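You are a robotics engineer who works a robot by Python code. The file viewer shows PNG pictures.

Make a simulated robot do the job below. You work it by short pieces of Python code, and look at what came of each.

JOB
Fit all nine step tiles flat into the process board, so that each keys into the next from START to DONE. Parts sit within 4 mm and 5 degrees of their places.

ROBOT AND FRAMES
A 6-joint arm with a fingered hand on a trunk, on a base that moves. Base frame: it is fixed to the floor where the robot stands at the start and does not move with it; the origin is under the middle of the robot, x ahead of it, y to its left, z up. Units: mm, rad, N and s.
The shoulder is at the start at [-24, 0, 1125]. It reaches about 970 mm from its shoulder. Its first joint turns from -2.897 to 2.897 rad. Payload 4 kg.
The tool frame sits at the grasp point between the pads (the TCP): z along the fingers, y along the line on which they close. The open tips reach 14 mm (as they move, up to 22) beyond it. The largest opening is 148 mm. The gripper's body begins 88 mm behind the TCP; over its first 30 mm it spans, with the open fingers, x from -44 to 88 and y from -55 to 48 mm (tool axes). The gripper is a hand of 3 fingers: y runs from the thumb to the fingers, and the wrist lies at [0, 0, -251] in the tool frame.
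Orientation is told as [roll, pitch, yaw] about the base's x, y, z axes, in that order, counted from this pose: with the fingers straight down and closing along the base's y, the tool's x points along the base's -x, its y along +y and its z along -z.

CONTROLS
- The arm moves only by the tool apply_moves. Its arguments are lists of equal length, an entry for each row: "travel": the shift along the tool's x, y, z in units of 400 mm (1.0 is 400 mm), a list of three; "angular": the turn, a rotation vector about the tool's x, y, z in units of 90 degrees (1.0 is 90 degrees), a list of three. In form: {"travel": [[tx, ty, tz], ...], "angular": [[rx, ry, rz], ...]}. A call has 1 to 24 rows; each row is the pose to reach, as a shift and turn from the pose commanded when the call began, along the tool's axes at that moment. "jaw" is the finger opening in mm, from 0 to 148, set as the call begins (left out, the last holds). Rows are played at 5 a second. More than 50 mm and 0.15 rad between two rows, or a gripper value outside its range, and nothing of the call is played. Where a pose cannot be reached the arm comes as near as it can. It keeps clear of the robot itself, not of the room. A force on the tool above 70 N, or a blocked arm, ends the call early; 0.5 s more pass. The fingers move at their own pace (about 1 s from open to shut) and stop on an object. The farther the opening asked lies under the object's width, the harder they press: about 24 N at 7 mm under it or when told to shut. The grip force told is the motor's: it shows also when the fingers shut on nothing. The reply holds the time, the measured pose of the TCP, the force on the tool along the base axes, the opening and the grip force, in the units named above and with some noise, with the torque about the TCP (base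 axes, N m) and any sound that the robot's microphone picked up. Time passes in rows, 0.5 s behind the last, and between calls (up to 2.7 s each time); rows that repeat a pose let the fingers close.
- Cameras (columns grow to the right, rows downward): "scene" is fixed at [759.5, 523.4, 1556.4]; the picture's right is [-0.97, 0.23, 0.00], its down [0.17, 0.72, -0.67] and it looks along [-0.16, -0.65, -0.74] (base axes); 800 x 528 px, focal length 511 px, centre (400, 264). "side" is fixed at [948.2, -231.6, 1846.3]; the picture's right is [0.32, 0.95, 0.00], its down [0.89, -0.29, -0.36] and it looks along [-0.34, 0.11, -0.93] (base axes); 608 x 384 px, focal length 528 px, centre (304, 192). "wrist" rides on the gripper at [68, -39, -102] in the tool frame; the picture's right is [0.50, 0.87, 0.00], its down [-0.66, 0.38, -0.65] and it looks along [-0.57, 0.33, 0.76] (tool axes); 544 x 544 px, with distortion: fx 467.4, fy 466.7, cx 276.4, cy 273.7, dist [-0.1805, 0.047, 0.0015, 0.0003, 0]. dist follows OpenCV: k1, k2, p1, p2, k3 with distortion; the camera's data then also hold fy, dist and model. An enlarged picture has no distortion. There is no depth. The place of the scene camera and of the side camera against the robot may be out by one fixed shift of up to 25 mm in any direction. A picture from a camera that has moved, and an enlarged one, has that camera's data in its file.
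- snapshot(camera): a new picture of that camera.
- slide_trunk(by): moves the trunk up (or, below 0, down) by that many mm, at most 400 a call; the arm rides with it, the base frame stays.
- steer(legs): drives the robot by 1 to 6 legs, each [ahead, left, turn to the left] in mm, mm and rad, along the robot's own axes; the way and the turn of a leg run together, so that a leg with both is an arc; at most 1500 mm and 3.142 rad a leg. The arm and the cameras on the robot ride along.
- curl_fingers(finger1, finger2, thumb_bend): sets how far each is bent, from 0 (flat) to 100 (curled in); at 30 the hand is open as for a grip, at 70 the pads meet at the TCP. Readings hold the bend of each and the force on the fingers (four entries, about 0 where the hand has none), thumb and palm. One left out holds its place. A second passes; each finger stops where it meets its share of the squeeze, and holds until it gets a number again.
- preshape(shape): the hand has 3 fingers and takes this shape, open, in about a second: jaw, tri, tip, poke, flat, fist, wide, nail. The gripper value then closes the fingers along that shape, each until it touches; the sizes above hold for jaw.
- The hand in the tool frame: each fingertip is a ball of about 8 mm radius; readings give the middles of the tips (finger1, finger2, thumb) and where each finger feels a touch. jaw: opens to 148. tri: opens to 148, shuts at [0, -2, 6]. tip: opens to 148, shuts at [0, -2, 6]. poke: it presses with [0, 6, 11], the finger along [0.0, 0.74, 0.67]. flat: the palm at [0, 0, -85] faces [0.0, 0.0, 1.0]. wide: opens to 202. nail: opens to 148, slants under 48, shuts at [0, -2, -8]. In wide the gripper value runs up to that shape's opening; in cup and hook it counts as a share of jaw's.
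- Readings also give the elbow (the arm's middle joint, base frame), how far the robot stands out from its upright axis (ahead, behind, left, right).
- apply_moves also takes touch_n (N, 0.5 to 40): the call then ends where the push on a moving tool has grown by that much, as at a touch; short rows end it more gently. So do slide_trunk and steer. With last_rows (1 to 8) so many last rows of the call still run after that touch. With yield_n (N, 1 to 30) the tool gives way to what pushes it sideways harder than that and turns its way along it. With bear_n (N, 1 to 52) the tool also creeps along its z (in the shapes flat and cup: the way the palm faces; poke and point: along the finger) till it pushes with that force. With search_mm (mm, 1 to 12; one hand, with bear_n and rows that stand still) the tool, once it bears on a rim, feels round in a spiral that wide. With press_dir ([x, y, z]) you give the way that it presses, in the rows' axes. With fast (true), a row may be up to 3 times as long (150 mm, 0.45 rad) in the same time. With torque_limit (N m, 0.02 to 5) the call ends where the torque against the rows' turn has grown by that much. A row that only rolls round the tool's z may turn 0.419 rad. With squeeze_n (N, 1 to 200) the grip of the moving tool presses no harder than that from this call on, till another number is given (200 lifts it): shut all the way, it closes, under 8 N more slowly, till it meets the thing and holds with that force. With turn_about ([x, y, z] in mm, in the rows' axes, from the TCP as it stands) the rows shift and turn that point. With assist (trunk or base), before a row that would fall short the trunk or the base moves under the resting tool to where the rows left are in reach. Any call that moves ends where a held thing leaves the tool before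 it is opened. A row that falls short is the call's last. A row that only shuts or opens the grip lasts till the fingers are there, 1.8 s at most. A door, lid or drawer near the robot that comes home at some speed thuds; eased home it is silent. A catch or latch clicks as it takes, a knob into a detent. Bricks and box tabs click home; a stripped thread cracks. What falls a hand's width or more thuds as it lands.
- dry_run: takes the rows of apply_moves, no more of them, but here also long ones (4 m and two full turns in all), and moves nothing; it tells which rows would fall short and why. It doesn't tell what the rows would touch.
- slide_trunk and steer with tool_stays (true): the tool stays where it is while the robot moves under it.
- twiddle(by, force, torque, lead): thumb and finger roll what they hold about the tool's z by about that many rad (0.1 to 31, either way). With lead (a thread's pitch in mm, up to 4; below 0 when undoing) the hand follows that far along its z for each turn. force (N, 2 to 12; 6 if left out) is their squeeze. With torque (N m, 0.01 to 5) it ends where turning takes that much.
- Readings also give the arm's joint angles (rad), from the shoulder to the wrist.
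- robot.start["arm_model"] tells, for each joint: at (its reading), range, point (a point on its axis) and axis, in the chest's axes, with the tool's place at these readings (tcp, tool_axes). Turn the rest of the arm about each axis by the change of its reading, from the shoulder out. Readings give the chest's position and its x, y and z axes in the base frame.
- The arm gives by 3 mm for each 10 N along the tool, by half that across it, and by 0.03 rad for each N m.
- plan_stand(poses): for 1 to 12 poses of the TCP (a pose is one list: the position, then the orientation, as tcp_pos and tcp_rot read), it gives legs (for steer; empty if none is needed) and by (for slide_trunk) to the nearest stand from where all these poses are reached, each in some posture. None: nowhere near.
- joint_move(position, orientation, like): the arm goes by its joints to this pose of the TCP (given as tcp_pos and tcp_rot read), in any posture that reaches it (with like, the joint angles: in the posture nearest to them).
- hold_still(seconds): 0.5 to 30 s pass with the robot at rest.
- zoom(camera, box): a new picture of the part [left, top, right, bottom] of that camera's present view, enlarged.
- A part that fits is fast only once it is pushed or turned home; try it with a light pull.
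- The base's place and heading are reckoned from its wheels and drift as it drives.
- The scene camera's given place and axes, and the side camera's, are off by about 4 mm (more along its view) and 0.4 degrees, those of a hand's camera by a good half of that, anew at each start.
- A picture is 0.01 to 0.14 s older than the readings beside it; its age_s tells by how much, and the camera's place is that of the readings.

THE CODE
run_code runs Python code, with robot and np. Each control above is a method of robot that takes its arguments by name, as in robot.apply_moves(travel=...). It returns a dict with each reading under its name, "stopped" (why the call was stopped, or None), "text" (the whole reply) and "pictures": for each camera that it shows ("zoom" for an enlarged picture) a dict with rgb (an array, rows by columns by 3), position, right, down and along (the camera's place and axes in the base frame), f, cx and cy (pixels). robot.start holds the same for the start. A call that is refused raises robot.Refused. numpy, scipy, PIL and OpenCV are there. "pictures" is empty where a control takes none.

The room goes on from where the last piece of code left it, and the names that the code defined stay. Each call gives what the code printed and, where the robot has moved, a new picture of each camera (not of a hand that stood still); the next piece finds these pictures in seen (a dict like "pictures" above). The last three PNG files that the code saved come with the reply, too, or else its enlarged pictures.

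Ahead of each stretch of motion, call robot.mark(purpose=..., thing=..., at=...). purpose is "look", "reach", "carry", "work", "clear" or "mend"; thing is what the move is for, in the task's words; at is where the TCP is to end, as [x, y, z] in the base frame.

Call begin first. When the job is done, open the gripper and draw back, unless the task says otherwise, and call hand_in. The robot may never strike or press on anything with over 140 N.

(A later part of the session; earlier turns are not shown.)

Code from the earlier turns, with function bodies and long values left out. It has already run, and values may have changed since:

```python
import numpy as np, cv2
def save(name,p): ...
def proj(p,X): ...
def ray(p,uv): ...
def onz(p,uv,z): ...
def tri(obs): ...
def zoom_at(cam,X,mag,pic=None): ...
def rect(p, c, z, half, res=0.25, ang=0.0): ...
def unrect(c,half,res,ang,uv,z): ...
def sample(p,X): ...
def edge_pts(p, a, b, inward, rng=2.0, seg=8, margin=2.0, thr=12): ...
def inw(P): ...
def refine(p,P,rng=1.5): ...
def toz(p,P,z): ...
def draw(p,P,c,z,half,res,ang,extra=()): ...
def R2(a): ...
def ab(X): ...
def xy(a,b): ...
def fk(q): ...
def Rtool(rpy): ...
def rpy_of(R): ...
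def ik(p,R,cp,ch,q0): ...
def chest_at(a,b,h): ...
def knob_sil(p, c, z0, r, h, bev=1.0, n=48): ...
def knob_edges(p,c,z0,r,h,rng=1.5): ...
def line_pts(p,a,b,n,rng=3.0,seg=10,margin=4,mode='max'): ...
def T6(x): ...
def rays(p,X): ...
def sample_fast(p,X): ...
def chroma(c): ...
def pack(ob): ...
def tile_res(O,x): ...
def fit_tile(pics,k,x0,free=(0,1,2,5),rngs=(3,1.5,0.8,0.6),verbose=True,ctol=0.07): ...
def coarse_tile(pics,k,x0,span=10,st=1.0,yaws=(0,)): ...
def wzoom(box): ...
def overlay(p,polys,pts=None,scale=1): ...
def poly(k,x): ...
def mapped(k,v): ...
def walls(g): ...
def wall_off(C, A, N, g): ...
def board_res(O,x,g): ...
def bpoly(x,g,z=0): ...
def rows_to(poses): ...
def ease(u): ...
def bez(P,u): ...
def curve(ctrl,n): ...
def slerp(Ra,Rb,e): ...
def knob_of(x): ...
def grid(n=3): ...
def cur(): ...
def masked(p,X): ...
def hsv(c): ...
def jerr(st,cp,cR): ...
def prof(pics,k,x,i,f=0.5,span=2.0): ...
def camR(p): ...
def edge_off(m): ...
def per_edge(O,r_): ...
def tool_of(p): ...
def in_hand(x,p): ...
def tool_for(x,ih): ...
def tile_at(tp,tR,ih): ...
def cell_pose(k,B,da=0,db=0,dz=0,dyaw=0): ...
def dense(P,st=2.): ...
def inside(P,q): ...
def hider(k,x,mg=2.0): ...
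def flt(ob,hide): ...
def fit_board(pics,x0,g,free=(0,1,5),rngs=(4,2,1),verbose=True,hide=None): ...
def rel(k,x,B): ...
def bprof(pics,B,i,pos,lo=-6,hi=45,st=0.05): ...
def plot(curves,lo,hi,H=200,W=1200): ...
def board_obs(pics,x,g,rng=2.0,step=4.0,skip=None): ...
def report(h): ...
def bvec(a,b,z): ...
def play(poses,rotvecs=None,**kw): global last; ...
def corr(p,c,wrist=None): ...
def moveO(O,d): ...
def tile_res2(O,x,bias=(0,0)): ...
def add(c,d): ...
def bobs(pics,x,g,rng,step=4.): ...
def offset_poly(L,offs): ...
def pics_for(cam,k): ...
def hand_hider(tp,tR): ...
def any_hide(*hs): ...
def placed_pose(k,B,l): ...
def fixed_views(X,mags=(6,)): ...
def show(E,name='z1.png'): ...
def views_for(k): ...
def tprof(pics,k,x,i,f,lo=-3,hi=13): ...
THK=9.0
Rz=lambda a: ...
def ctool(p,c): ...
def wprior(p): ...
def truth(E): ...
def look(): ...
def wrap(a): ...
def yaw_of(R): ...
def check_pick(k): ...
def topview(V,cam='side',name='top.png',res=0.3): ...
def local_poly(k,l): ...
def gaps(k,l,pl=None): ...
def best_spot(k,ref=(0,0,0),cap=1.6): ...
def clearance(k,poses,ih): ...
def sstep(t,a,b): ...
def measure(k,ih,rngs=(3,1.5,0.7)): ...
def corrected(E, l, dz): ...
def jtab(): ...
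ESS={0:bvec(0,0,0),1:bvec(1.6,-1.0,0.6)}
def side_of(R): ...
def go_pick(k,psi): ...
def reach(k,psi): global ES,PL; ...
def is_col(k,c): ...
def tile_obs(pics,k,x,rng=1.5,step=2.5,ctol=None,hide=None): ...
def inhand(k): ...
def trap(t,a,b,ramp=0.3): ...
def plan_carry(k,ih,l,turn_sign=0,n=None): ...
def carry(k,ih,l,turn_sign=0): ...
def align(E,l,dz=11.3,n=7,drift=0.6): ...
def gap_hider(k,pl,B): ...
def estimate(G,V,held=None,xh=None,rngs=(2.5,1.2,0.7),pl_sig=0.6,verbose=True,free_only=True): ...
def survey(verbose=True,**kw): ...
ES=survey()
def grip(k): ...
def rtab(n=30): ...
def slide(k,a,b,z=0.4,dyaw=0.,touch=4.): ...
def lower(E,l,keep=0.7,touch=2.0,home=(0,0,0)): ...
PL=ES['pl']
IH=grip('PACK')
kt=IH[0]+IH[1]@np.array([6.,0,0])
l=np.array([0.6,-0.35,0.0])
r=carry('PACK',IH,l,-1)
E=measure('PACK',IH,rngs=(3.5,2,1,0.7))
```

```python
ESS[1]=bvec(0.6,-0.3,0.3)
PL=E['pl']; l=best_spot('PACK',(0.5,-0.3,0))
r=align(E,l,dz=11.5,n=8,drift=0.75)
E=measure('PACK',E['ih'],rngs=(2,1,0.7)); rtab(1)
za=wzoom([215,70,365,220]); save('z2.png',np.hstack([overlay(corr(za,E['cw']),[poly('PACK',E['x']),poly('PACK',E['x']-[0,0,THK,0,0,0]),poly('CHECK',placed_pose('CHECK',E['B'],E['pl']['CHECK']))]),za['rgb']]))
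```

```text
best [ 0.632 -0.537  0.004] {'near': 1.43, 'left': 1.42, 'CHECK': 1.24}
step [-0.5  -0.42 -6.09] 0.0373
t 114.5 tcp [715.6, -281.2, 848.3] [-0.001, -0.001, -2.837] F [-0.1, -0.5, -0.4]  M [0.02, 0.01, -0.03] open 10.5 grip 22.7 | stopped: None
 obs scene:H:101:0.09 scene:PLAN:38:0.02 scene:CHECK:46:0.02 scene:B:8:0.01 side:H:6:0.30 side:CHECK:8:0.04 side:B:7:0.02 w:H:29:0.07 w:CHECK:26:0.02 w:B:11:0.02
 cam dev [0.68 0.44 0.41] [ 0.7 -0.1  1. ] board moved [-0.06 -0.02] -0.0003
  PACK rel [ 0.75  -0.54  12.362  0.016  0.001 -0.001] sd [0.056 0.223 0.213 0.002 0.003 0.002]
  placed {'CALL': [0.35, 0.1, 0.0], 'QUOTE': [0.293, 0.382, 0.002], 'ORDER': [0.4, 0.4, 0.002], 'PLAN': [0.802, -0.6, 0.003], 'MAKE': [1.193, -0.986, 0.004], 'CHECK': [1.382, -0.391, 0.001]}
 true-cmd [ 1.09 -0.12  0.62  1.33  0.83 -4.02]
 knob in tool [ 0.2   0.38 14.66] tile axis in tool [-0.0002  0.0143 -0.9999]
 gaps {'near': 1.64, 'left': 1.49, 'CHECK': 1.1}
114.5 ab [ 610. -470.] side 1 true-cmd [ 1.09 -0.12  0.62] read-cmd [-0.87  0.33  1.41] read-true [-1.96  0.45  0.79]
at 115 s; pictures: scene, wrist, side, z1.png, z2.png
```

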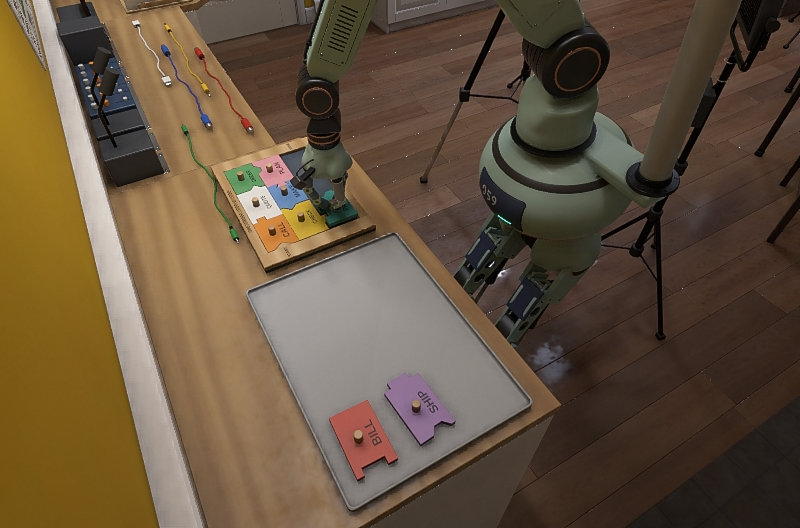

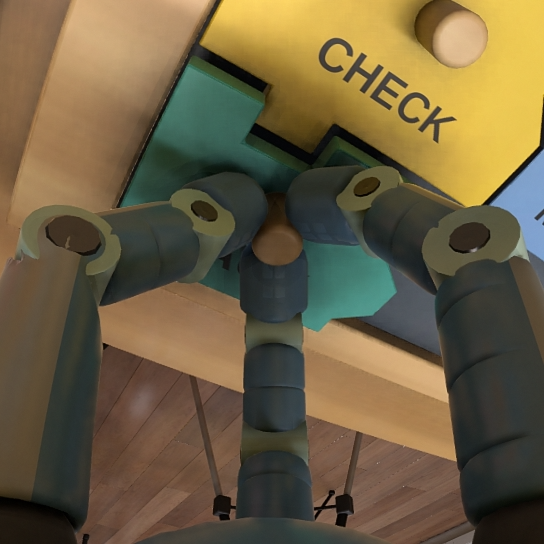

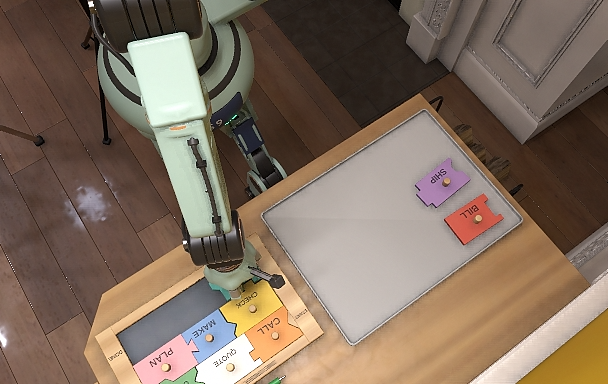

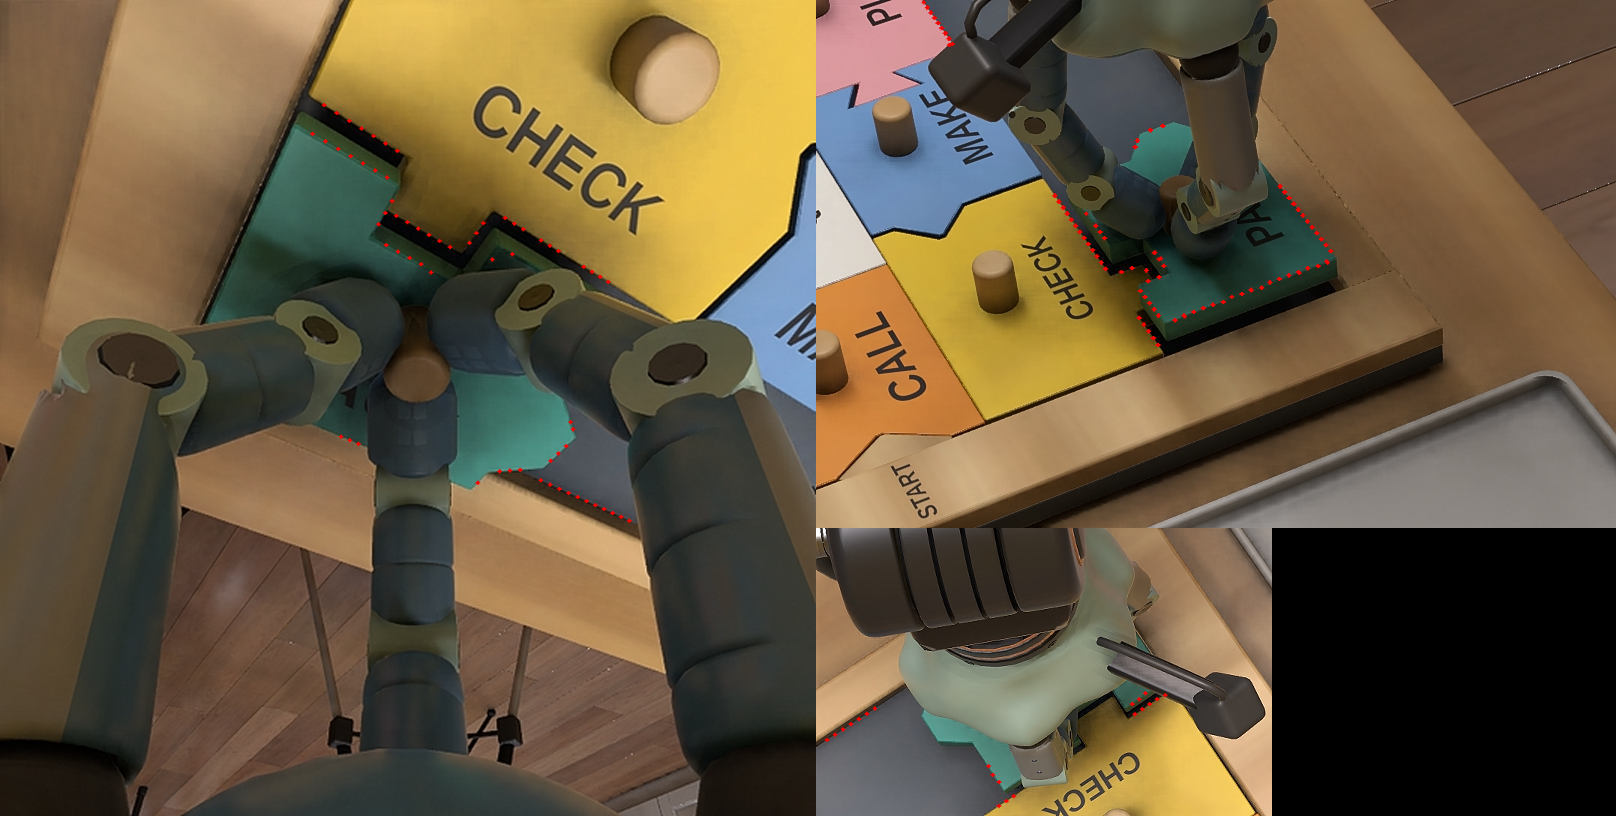

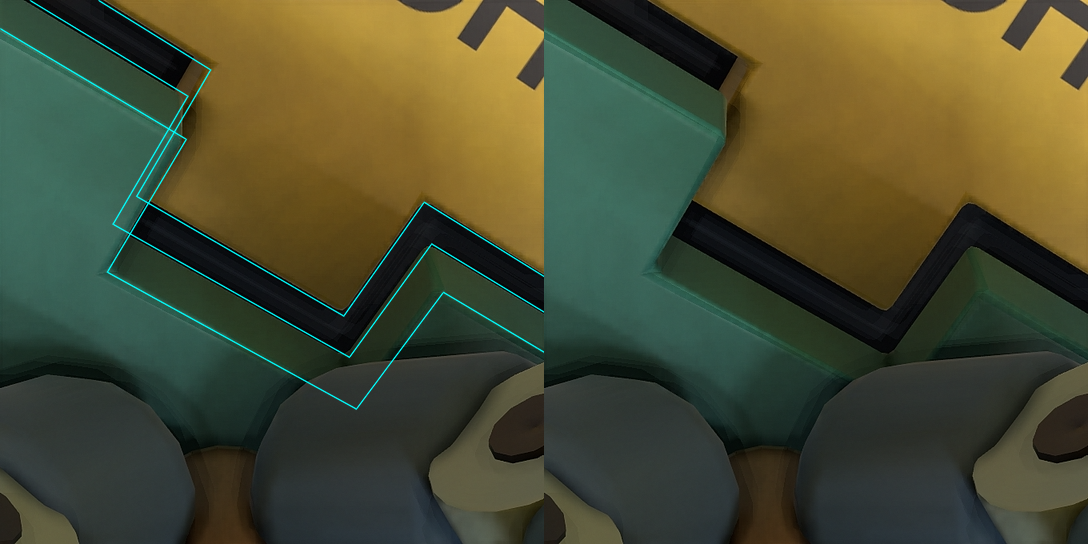

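```python
PL=E['pl']
r=lower(E,np.array([0.65,-0.5,0.0]),keep=0.8,touch=2.5,home=(0,1.1,0))
E=measure('PACK',E['ih'],rngs=(2.5,1.2,0.7)); rtab(1)
```

```text
step [ -0.     0.08 -12.3 ] 0.0014
t 116.8 tcp [716.3, -278.7, 835.7] [-0.001, -0.001, -2.837] F [0.6, 0.4, -0.1]  M [-0.05, 0.0, -0.01] open 10.5 grip 22.7 | stopped: None
went down 12.7 of 12.3
 obs scene:H:99:0.07 scene:PLAN:38:0.02 scene:MAKE:9:0.01 scene:B:8:0.02 side:H:5:0.15 side:B:8:0.02 w:H:43:0.03 w:B:13:0.01
 cam dev [-0.2   1.35 -0.5 ] [ 1.6 -0.  -0.4] board moved [-0.06 -0.01] -0.0002
  PACK rel [ 0.994  0.628  0.24   0.002 -0.003  0.001] sd [0.061 0.257 0.231 0.002 0.003 0.002]
  placed {'CALL': [0.35, 0.1, 0.0], 'QUOTE': [0.293, 0.382, 0.002], 'ORDER': [0.4, 0.4, 0.002], 'PLAN': [0.793, -0.6, 0.003], 'MAKE': [1.184, -0.986, 0.004], 'CHECK': [1.382, -0.391, 0.001]}
 true-cmd [ 1.21 -0.33  0.97  3.13  2.86 -5.85]
 knob in tool [ 0.36  0.2  14.41] tile axis in tool [-0.0058 -0.0012 -1.    ]
 gaps {'near': 1.92, 'left': 0.35, 'CHECK': 0.31}
116.8 ab [ 610. -468.] side 1 true-cmd [ 1.21 -0.33  0.97] read-cmd [0.51 1.35 1.51] read-true [-0.7   1.69  0.54]
at 117 s; pictures: scene, wrist, side, z1.png
```

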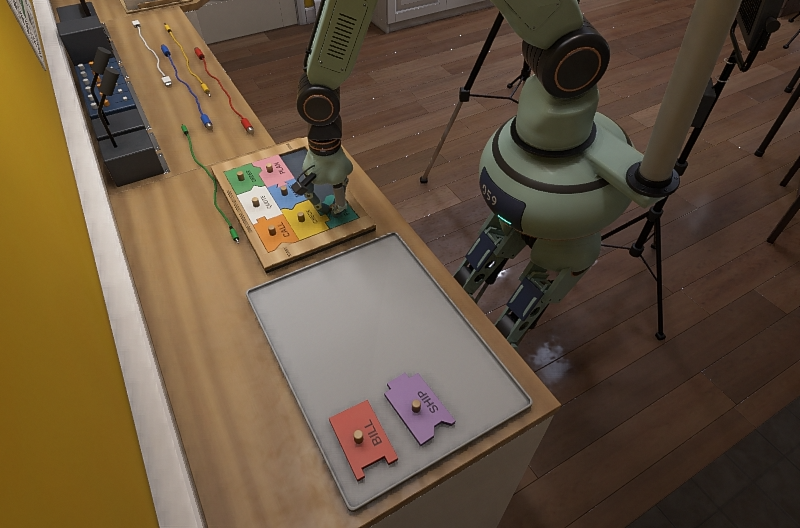

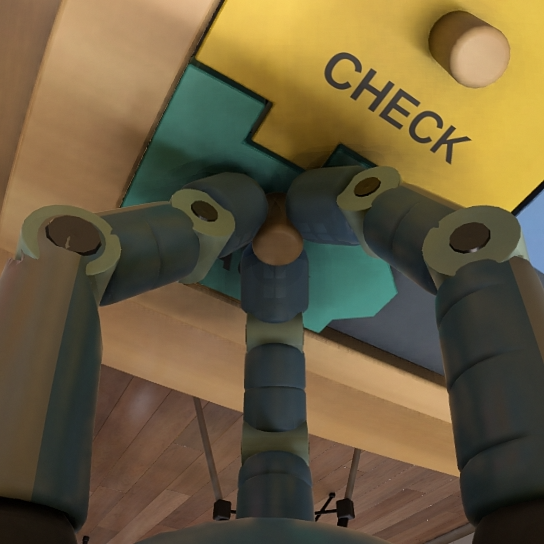

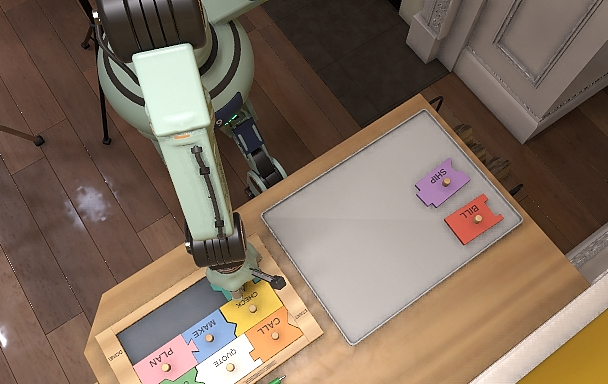

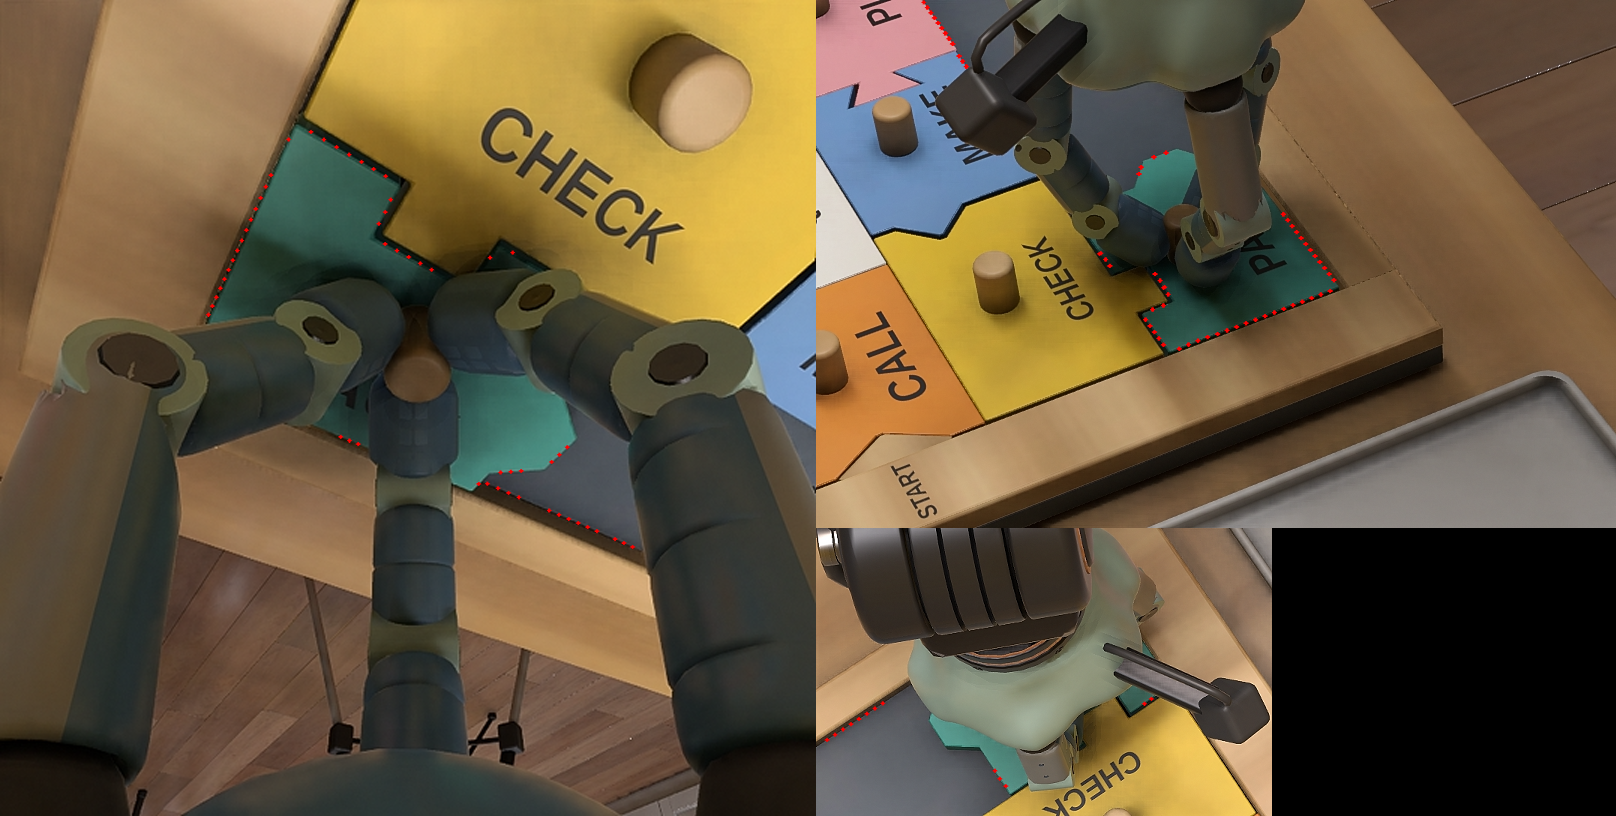

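```python
PL=E['pl']; PL['PACK']=E['l'][[0,1,5]]; ESS[1]=bvec(1.2,-0.6,0.5)
reach('SHIP',-np.pi)
PL=ES['pl']; l=best_spot('SHIP',(0.5,0,0))
```

```text
rows 23 least finger-knob gap 7.4 max step 38.7
every row is in reach
t 122.6 tcp [657.7, 184.0, 828.4] [-0.004, 0.003, -2.784] F [0.7, -0.3, -0.1]  M [-0.03, -0.01, 0.0] open 34.0 grip 0.1 | stopped: None
[-0.581, 0.827, 0.0, 1.491, -0.108, 0.714, 2.154] [0.0, 0.0, 0.0, 0.0, 0.0, 0.0]
SHIP [655.18 175.18 813.62] [0.     0.     0.3567] n 66 edges 8 med 0.096 p80 0.327
 knob in tool (wrist cam) [ 1.14  0.99 15.7 ] tile diff [ 0.88  -1.055  0.001] cam-cmd [ 0.03 -0.75 -0.49]
 obs side:PLAN:76:0.03 side:MAKE:99:0.05 side:CHECK:12:0.02 side:PACK:36:0.07 side:B:130:0.08 scene:PLAN:82:0.02 scene:MAKE:88:0.06 scene:CHECK:16:0.02 scene:PACK:54:0.06 scene:B:170:0.05
 cam dev [0. 0. 0.] [0. 0. 0.] board moved [ 0.03 -0.01] 0.0
  placed {'CALL': [0.35, 0.1, 0.0], 'QUOTE': [0.293, 0.382, 0.002], 'ORDER': [0.4, 0.4, 0.002], 'PLAN': [0.684, -0.6, 0.003], 'MAKE': [1.197, -0.986, 0.004], 'CHECK': [1.188, -0.39, -0.002], 'PACK': [0.775, 0.847, 0.005]}
best [ 0.527 -1.56   0.002] {'near': 1.38, 'PLAN': 2.38, 'MAKE': 1.55, 'CHECK': 1.61, 'PACK': 1.8}
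at 123 s; pictures: scene, wrist, side, top.png
```

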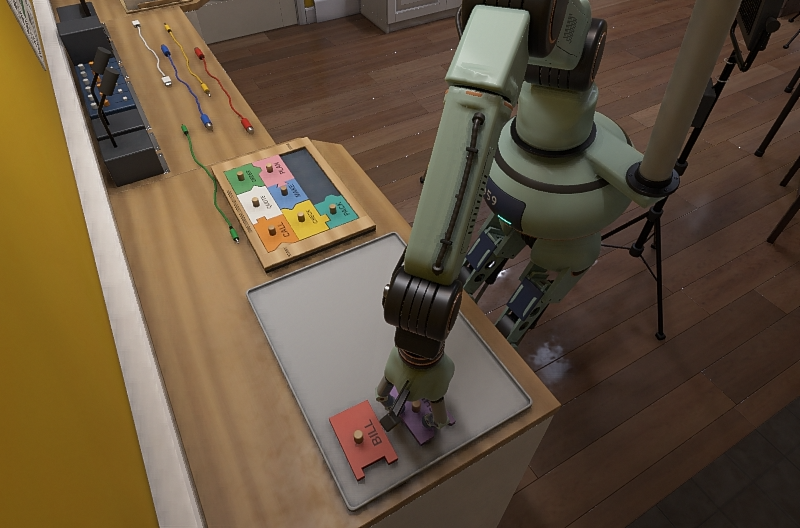

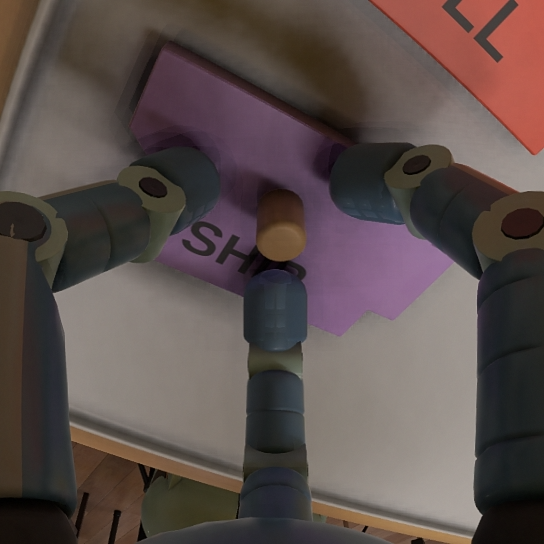

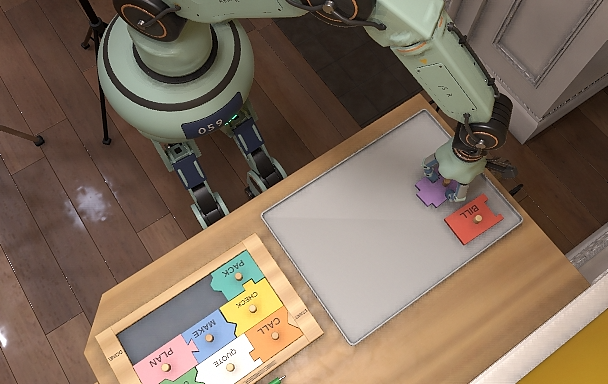

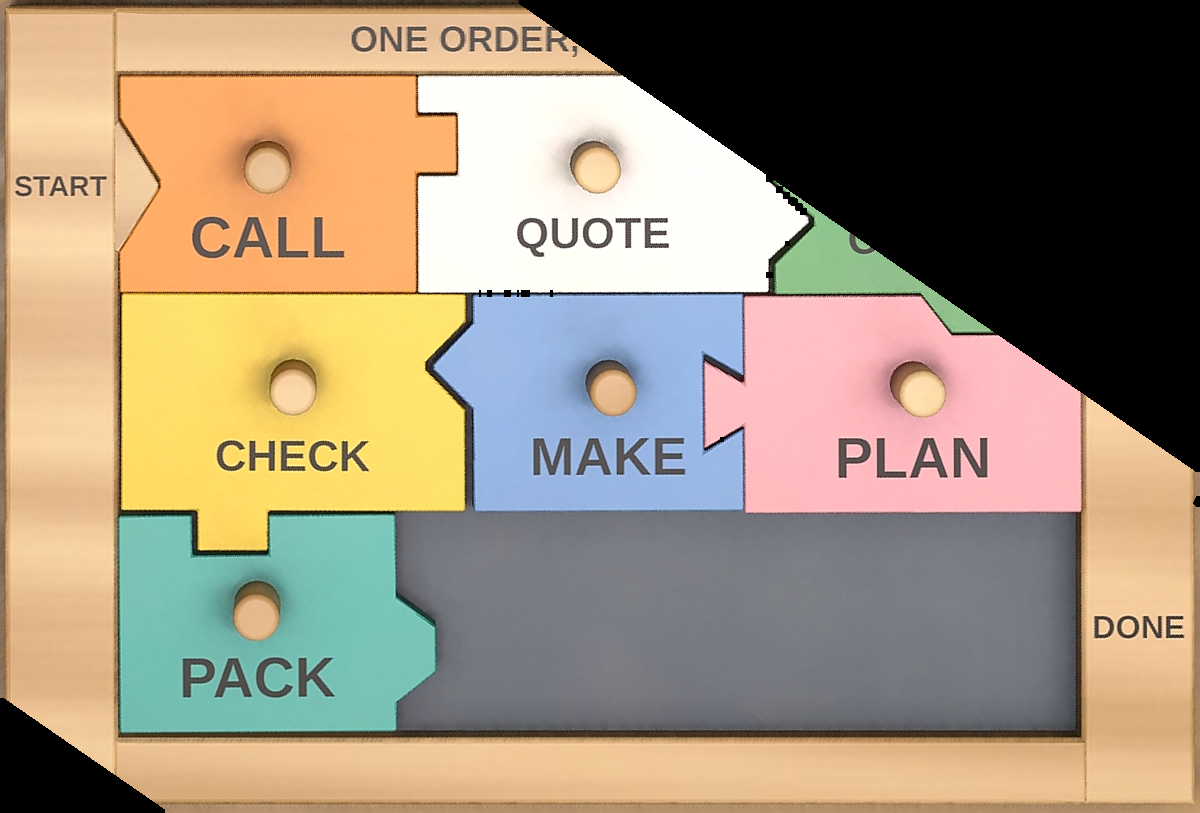

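```python
IH=grip('SHIP')
kt=IH[0]+IH[1]@np.array([6.,0,0]); assert np.linalg.norm(kt[:2])<3.5 and 12.5<kt[2]<18
l=np.array([0.5,-1.3,0.0]); r=carry('SHIP',IH,l); print(r['joint angles'])
E=measure('SHIP',IH,rngs=(3.5,2,1,0.7)); rtab(1)
```

```text
t 124.0 tcp [657.7, 184.0, 828.3] [-0.004, 0.003, -2.784] F [-0.1, 0.0, 0.5] [0.15, -0.12, 0.14] M [-0.04, 0.0, 0.0] open 10.9 grip 20.8 | stopped: None
[[10.5, 5.9, 5.1], [-11.1, 6.2, 4.8], [-0.2, -11.5, 5.2]] [17.1, 17.2, 0.1, 0.1, 16.9, 0.1]
32 [(0, 18, -0.16), (3, 6, 0.06), (4, 3, 0.03), (5, 4, -0.33), (6, 7, -0.06), (10, 3, 0.27), (11, 6, -0.0)]
 knob in tool [-0.27  0.54 15.43] tile diff [-0.688 -1.117  0.158  0.002]
rows 24 turn -0.073 max step 36.9 max turn 0.01 clear [99, 99, 99, 99, 99, 99, 99, 99, 99, 99, 99, 99, 99, 36, 18, 18, 18, 18, 18, 33, 26, 17, 10, 8]
every row is in reach
t 129.3 tcp [742.5, -370.0, 853.4] [0.002, -0.004, -2.854] F [0.1, -0.1, -0.6]  M [-0.01, -0.02, -0.01] open 11.0 grip 16.8 | stopped: None
[0.518, 0.588, 0.0, 1.925, 0.126, 0.518, 0.939]
 obs scene:H:161:0.08 scene:PLAN:15:0.02 scene:MAKE:66:0.02 scene:CHECK:12:0.03 scene:PACK:42:0.03 side:H:11:0.27 side:MAKE:9:0.05 side:CHECK:3:0.02 side:PACK:5:0.07 w:H:49:0.03 w:MAKE:28:0.03 w:CHECK:6:0.02 w:B:7:0.02
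 cam dev [ 1.4  -0.59  0.47] [-0.9 -0.6  0.1] board moved [ 0.03 -0.01] 0.0001
  SHIP rel [ 1.127 -2.21  17.74   0.015  0.013 -0.   ] sd [0.045 0.215 0.182 0.001 0.002 0.001]
  placed {'CALL': [0.35, 0.1, 0.0], 'QUOTE': [0.293, 0.382, 0.002], 'ORDER': [0.4, 0.4, 0.002], 'PLAN': [0.744, -0.6, 0.004], 'MAKE': [1.005, -0.986, 0.004], 'CHECK': [1.241, -0.39, -0.005], 'PACK': [0.732, 0.807, 0.006]}
 true-cmd [ 1.53 -1.55  0.68 -1.66  3.99  5.51]
 knob in tool [ 0.13  0.45 14.95] tile axis in tool [ 0.009   0.0172 -0.9998]
 gaps {'near': 2.06, 'PLAN': 1.58, 'MAKE': 0.71, 'CHECK': 0.86, 'PACK': 2.73}
129.3 ab [ 610. -562.] side 1 true-cmd [ 1.53 -1.55  0.68] read-cmd [-0.14 -0.31  0.97] read-true [-1.67  1.24  0.29]
at 129 s; pictures: scene, wrist, side, z1.png
```

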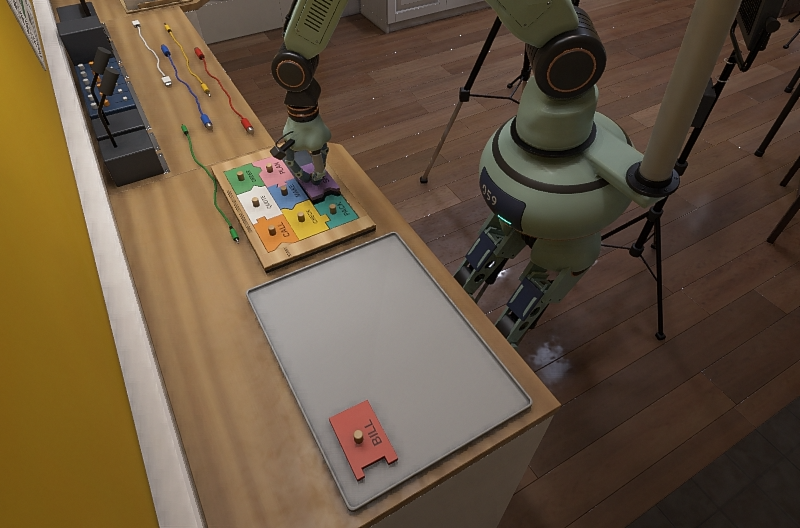

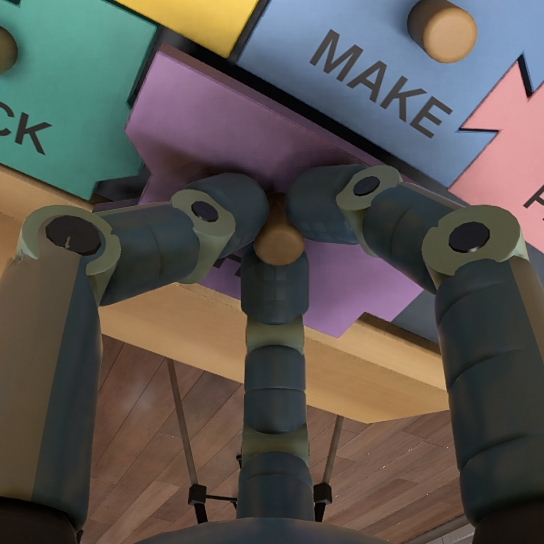

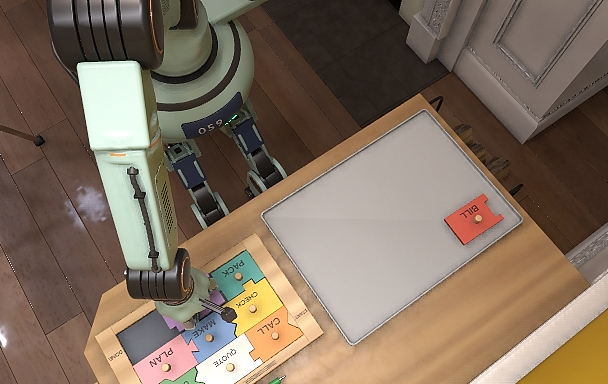

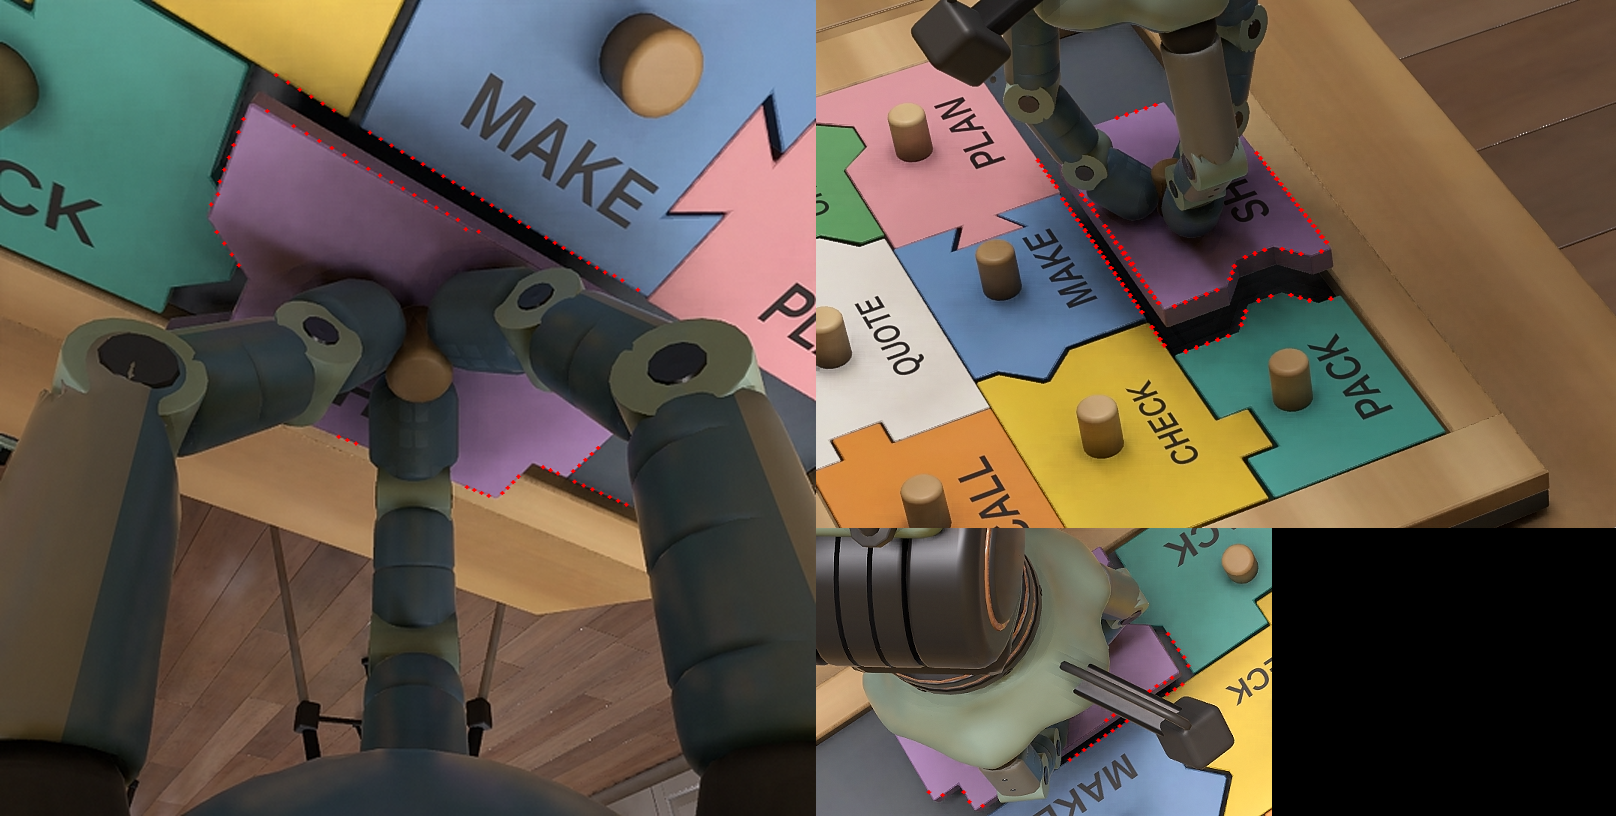

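```python
PL=E['pl']
r=lower(E,np.array([0.45,-1.4,0.0]),keep=0.5,touch=2.5,home=(0,2.5,0))
E=measure('SHIP',E['ih'],rngs=(2.5,1.2,0.7)); rtab(1)
```

```text
step [ -0.51   0.34 -17.65] 0.0003
t 131.9 tcp [739.3, -365.7, 835.8] [0.002, -0.004, -2.854] F [-0.3, 0.5, -0.5]  M [-0.03, -0.03, 0.0] open 11.0 grip 17.0 | stopped: None
went down 18.1 of 17.7
 obs scene:H:168:0.03 side:H:11:0.06 w:H:54:0.02 w:B:10:0.01
 cam dev [ 0.11  0.79 -0.53] [ 0.6 -0.1 -0.5] board moved [0.11 0.  ] 0.0001
  SHIP rel [-0.207  0.84   0.123 -0.001  0.003 -0.001] sd [0.041 0.206 0.178 0.001 0.002 0.001]
  placed {'CALL': [0.35, 0.1, 0.0], 'QUOTE': [0.293, 0.382, 0.002], 'ORDER': [0.4, 0.4, 0.002], 'PLAN': [0.744, -0.6, 0.004], 'MAKE': [1.005, -0.986, 0.004], 'CHECK': [1.241, -0.39, -0.005], 'PACK': [0.732, 0.807, 0.006]}
 true-cmd [ 0.67 -1.16  1.08  0.06  2.87  4.2 ]
 knob in tool [ 0.23  0.65 14.86] tile axis in tool [ 0.0004 -0.0008 -1.    ]
 gaps {'near': 0.68, 'PLAN': 4.88, 'MAKE': 2.02, 'CHECK': 2.17, 'PACK': -0.1}
131.9 ab [ 610. -559.] side 1 true-cmd [ 0.67 -1.16  1.08] read-cmd [-1.49  1.88  1.42] read-true [-2.16  3.03  0.34]
at 132 s; pictures: scene, wrist, side, z1.png
```

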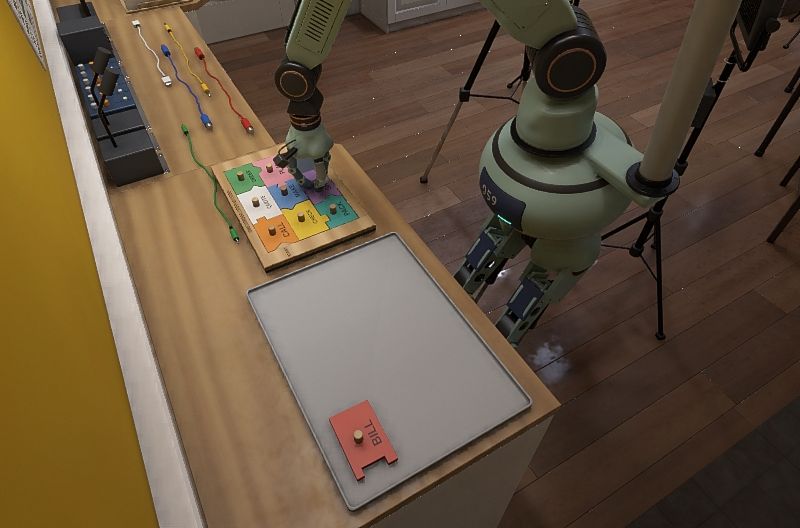

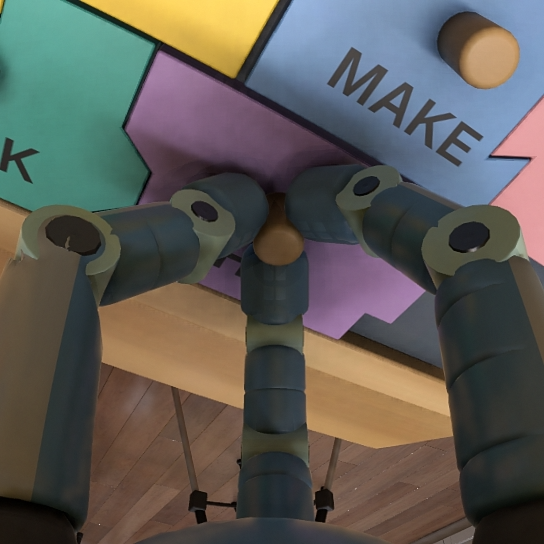

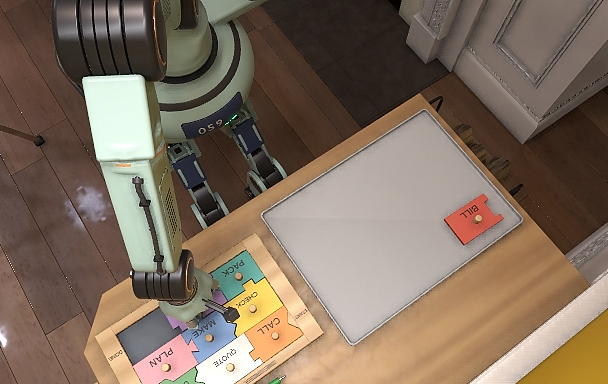

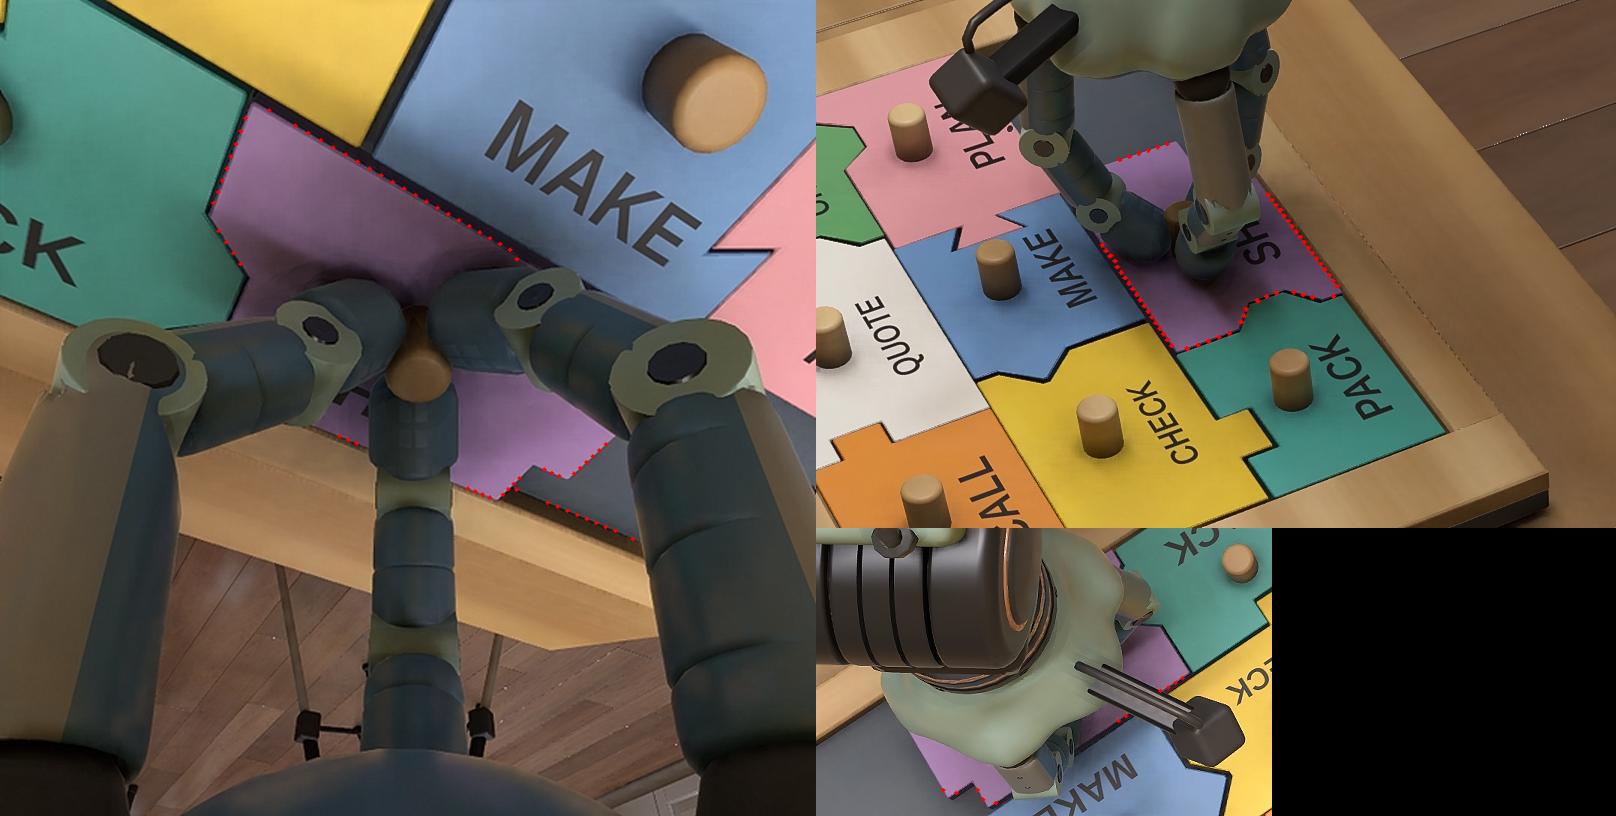

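```python
PL=E['pl']; PL['SHIP']=E['l'][[0,1,5]]; print(best_spot('BILL',(0.3,0.3,0)))
reach('BILL',-np.pi)
PL=ES['pl']; l=best_spot('BILL',(0.3,0.3,0))
```

```text
best [0.108 0.259 0.003] {'near': 0.88, 'right': 1.15, 'PLAN': 1.59, 'MAKE': 2.22, 'SHIP': 1.03}
[0.10842557 0.25913465 0.0034139 ]
rows 24 least finger-knob gap 7.5 max step 44.2
every row is in reach
t 137.8 tcp [753.8, 210.5, 829.2] [0.001, 0.001, -2.891] F [0.3, 0.2, 0.3]  M [0.01, 0.03, -0.02] open 36.5 grip 0.0 | stopped: None
[-0.501, 1.033, 0.0, 1.023, -0.077, 0.97, 2.142] [0.1, 0.1, 0.1, 0.0, 0.0, 0.0]
BILL [750.34 202.86 813.62] [0.     0.     0.2527] n 63 edges 5 med 0.045 p80 0.384
 knob in tool (wrist cam) [ 1.35  1.   15.76] tile diff [ 2.003 -0.732  0.002] cam-cmd [ 1.15 -0.56 -0.44]
 obs side:PLAN:76:0.03 side:SHIP:62:0.09 side:B:88:0.05 scene:PLAN:82:0.02 scene:SHIP:56:0.09 scene:B:81:0.06
 cam dev [0. 0. 0.] [0. 0. 0.] board moved [-0.01  0.01] 0.0003
  placed {'CALL': [0.35, 0.1, -0.0], 'QUOTE': [0.293, 0.382, 0.002], 'ORDER': [0.4, 0.4, 0.002], 'PLAN': [0.701, -0.6, 0.002], 'MAKE': [1.005, -0.986, 0.004], 'CHECK': [1.241, -0.39, -0.005], 'PACK': [0.732, 0.807, 0.006], 'SHIP': [-0.096, 0.775, -0.001]}
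best [0.143 0.239 0.003] {'near': 0.96, 'right': 1.15, 'PLAN': 1.54, 'MAKE': 2.15, 'SHIP': 1.12}
at 138 s; pictures: scene, wrist, side, top.png
```

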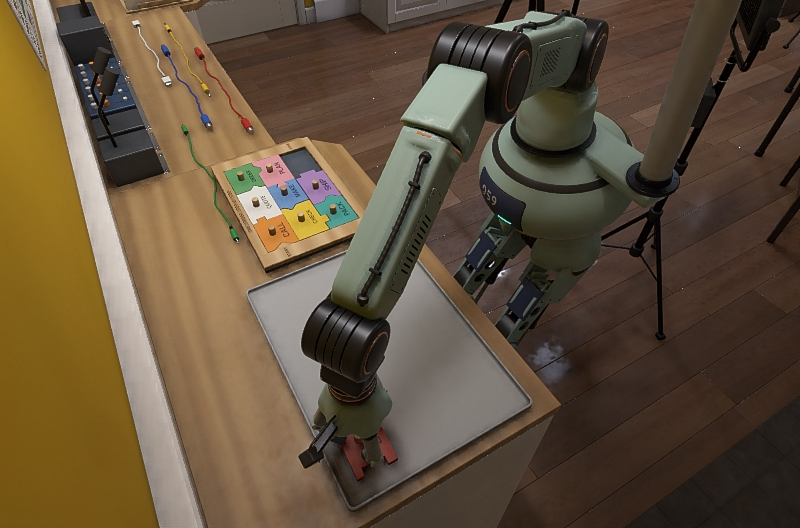

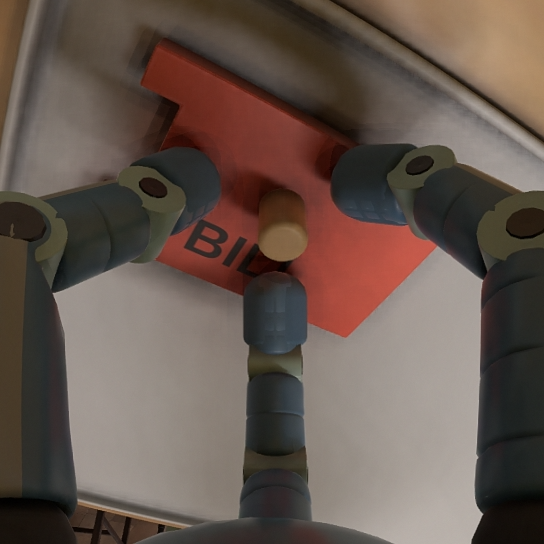

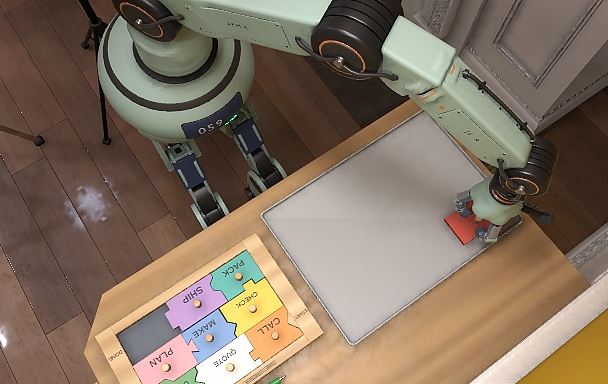

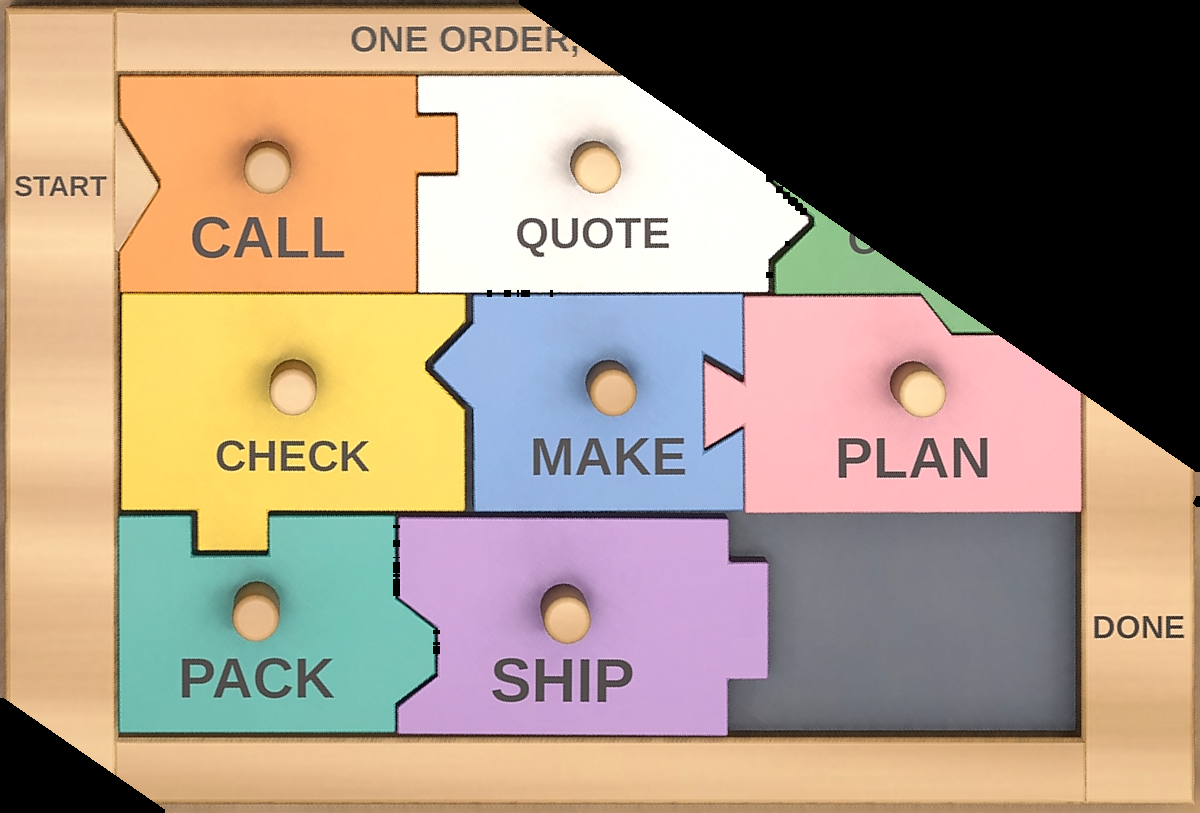

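```python
IH=grip('BILL')
kt=IH[0]+IH[1]@np.array([6.,0,0]); assert np.linalg.norm(kt[:2])<3.5 and 12.5<kt[2]<18
ESS[1]=bvec(1.0,-0.9,0.7)
l=np.array([0.2,0.3,0.002]); r=carry('BILL',IH,l); print(r['joint angles'])
E=measure('BILL',IH,rngs=(3.5,2,1,0.7)); rtab(1)
```

```text
t 139.5 tcp [753.7, 210.3, 828.8] [0.001, 0.003, -2.891] F [0.3, 0.8, 0.1] [-0.1, -0.13, 0.16] M [0.02, 0.01, 0.01] open 10.4 grip 22.1 | stopped: None
[[10.7, 6.2, 4.5], [-11.3, 6.0, 4.3], [1.1, -10.5, 5.1]] [17.0, 17.5, 0.1, 0.1, 17.0, 0.0]
45 [(0, 22, -0.0), (1, 10, -0.0), (2, 8, -0.01), (4, 1, -0.63), (5, 11, 0.03), (6, 3, 0.53), (7, 3, -0.11)]
 knob in tool [-0.63  0.3  15.17] tile diff [-0.111 -0.779  0.175  0.03 ]
rows 24 turn 0.007 max step 44.6 max turn 0.0 clear [99, 99, 99, 99, 99, 99, 99, 99, 99, 99, 99, 35, 35, 17, 17, 17, 17, 17, 17, 32, 25, 17, 10, 7]
every row is in reach
t 144.8 tcp [771.8, -465.9, 851.1] [0.002, -0.004, -2.881] F [0.5, -0.1, -0.5]  M [-0.01, 0.01, 0.02] open 10.4 grip 22.5 | stopped: None
[0.682, 0.7, 0.0, 1.702, 0.138, 0.642, 0.803]
 obs scene:H:119:0.03 scene:PLAN:57:0.04 scene:SHIP:38:0.10 side:H:22:0.22 side:SHIP:8:0.04 w:H:48:0.07 w:PLAN:24:0.05
 cam dev [ 1.24  0.37 -0.97] [ 1.3 -2.3  1.4] board moved [0.02 0.03] -0.0002
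  BILL rel [ 1.721 -0.772 16.208  0.014  0.004 -0.014] sd [0.049 0.144 0.137 0.002 0.002 0.001]
  placed {'CALL': [0.35, 0.1, -0.0], 'QUOTE': [0.293, 0.382, 0.002], 'ORDER': [0.4, 0.4, 0.002], 'PLAN': [0.603, -0.6, 0.003], 'MAKE': [1.005, -0.986, 0.004], 'CHECK': [1.241, -0.39, -0.005], 'PACK': [0.732, 0.807, 0.006], 'SHIP': [0.081, 0.891, -0.003]}
 true-cmd [ 2.5  -1.65 -0.37  1.38  0.21  3.07]
 knob in tool [-0.61  0.7  14.91] tile axis in tool [ 0.0044  0.0122 -0.9999]
 gaps {'near': 1.93, 'right': -0.24, 'PLAN': -0.98, 'MAKE': -0.3, 'SHIP': -1.26}
144.8 ab [ 611. -662.] side 1 true-cmd [ 2.5  -1.65 -0.37] read-cmd [ 0.7  -0.28 -0.86] read-true [-1.79  1.37 -0.49]
at 145 s; pictures: scene, wrist, side, z1.png
```

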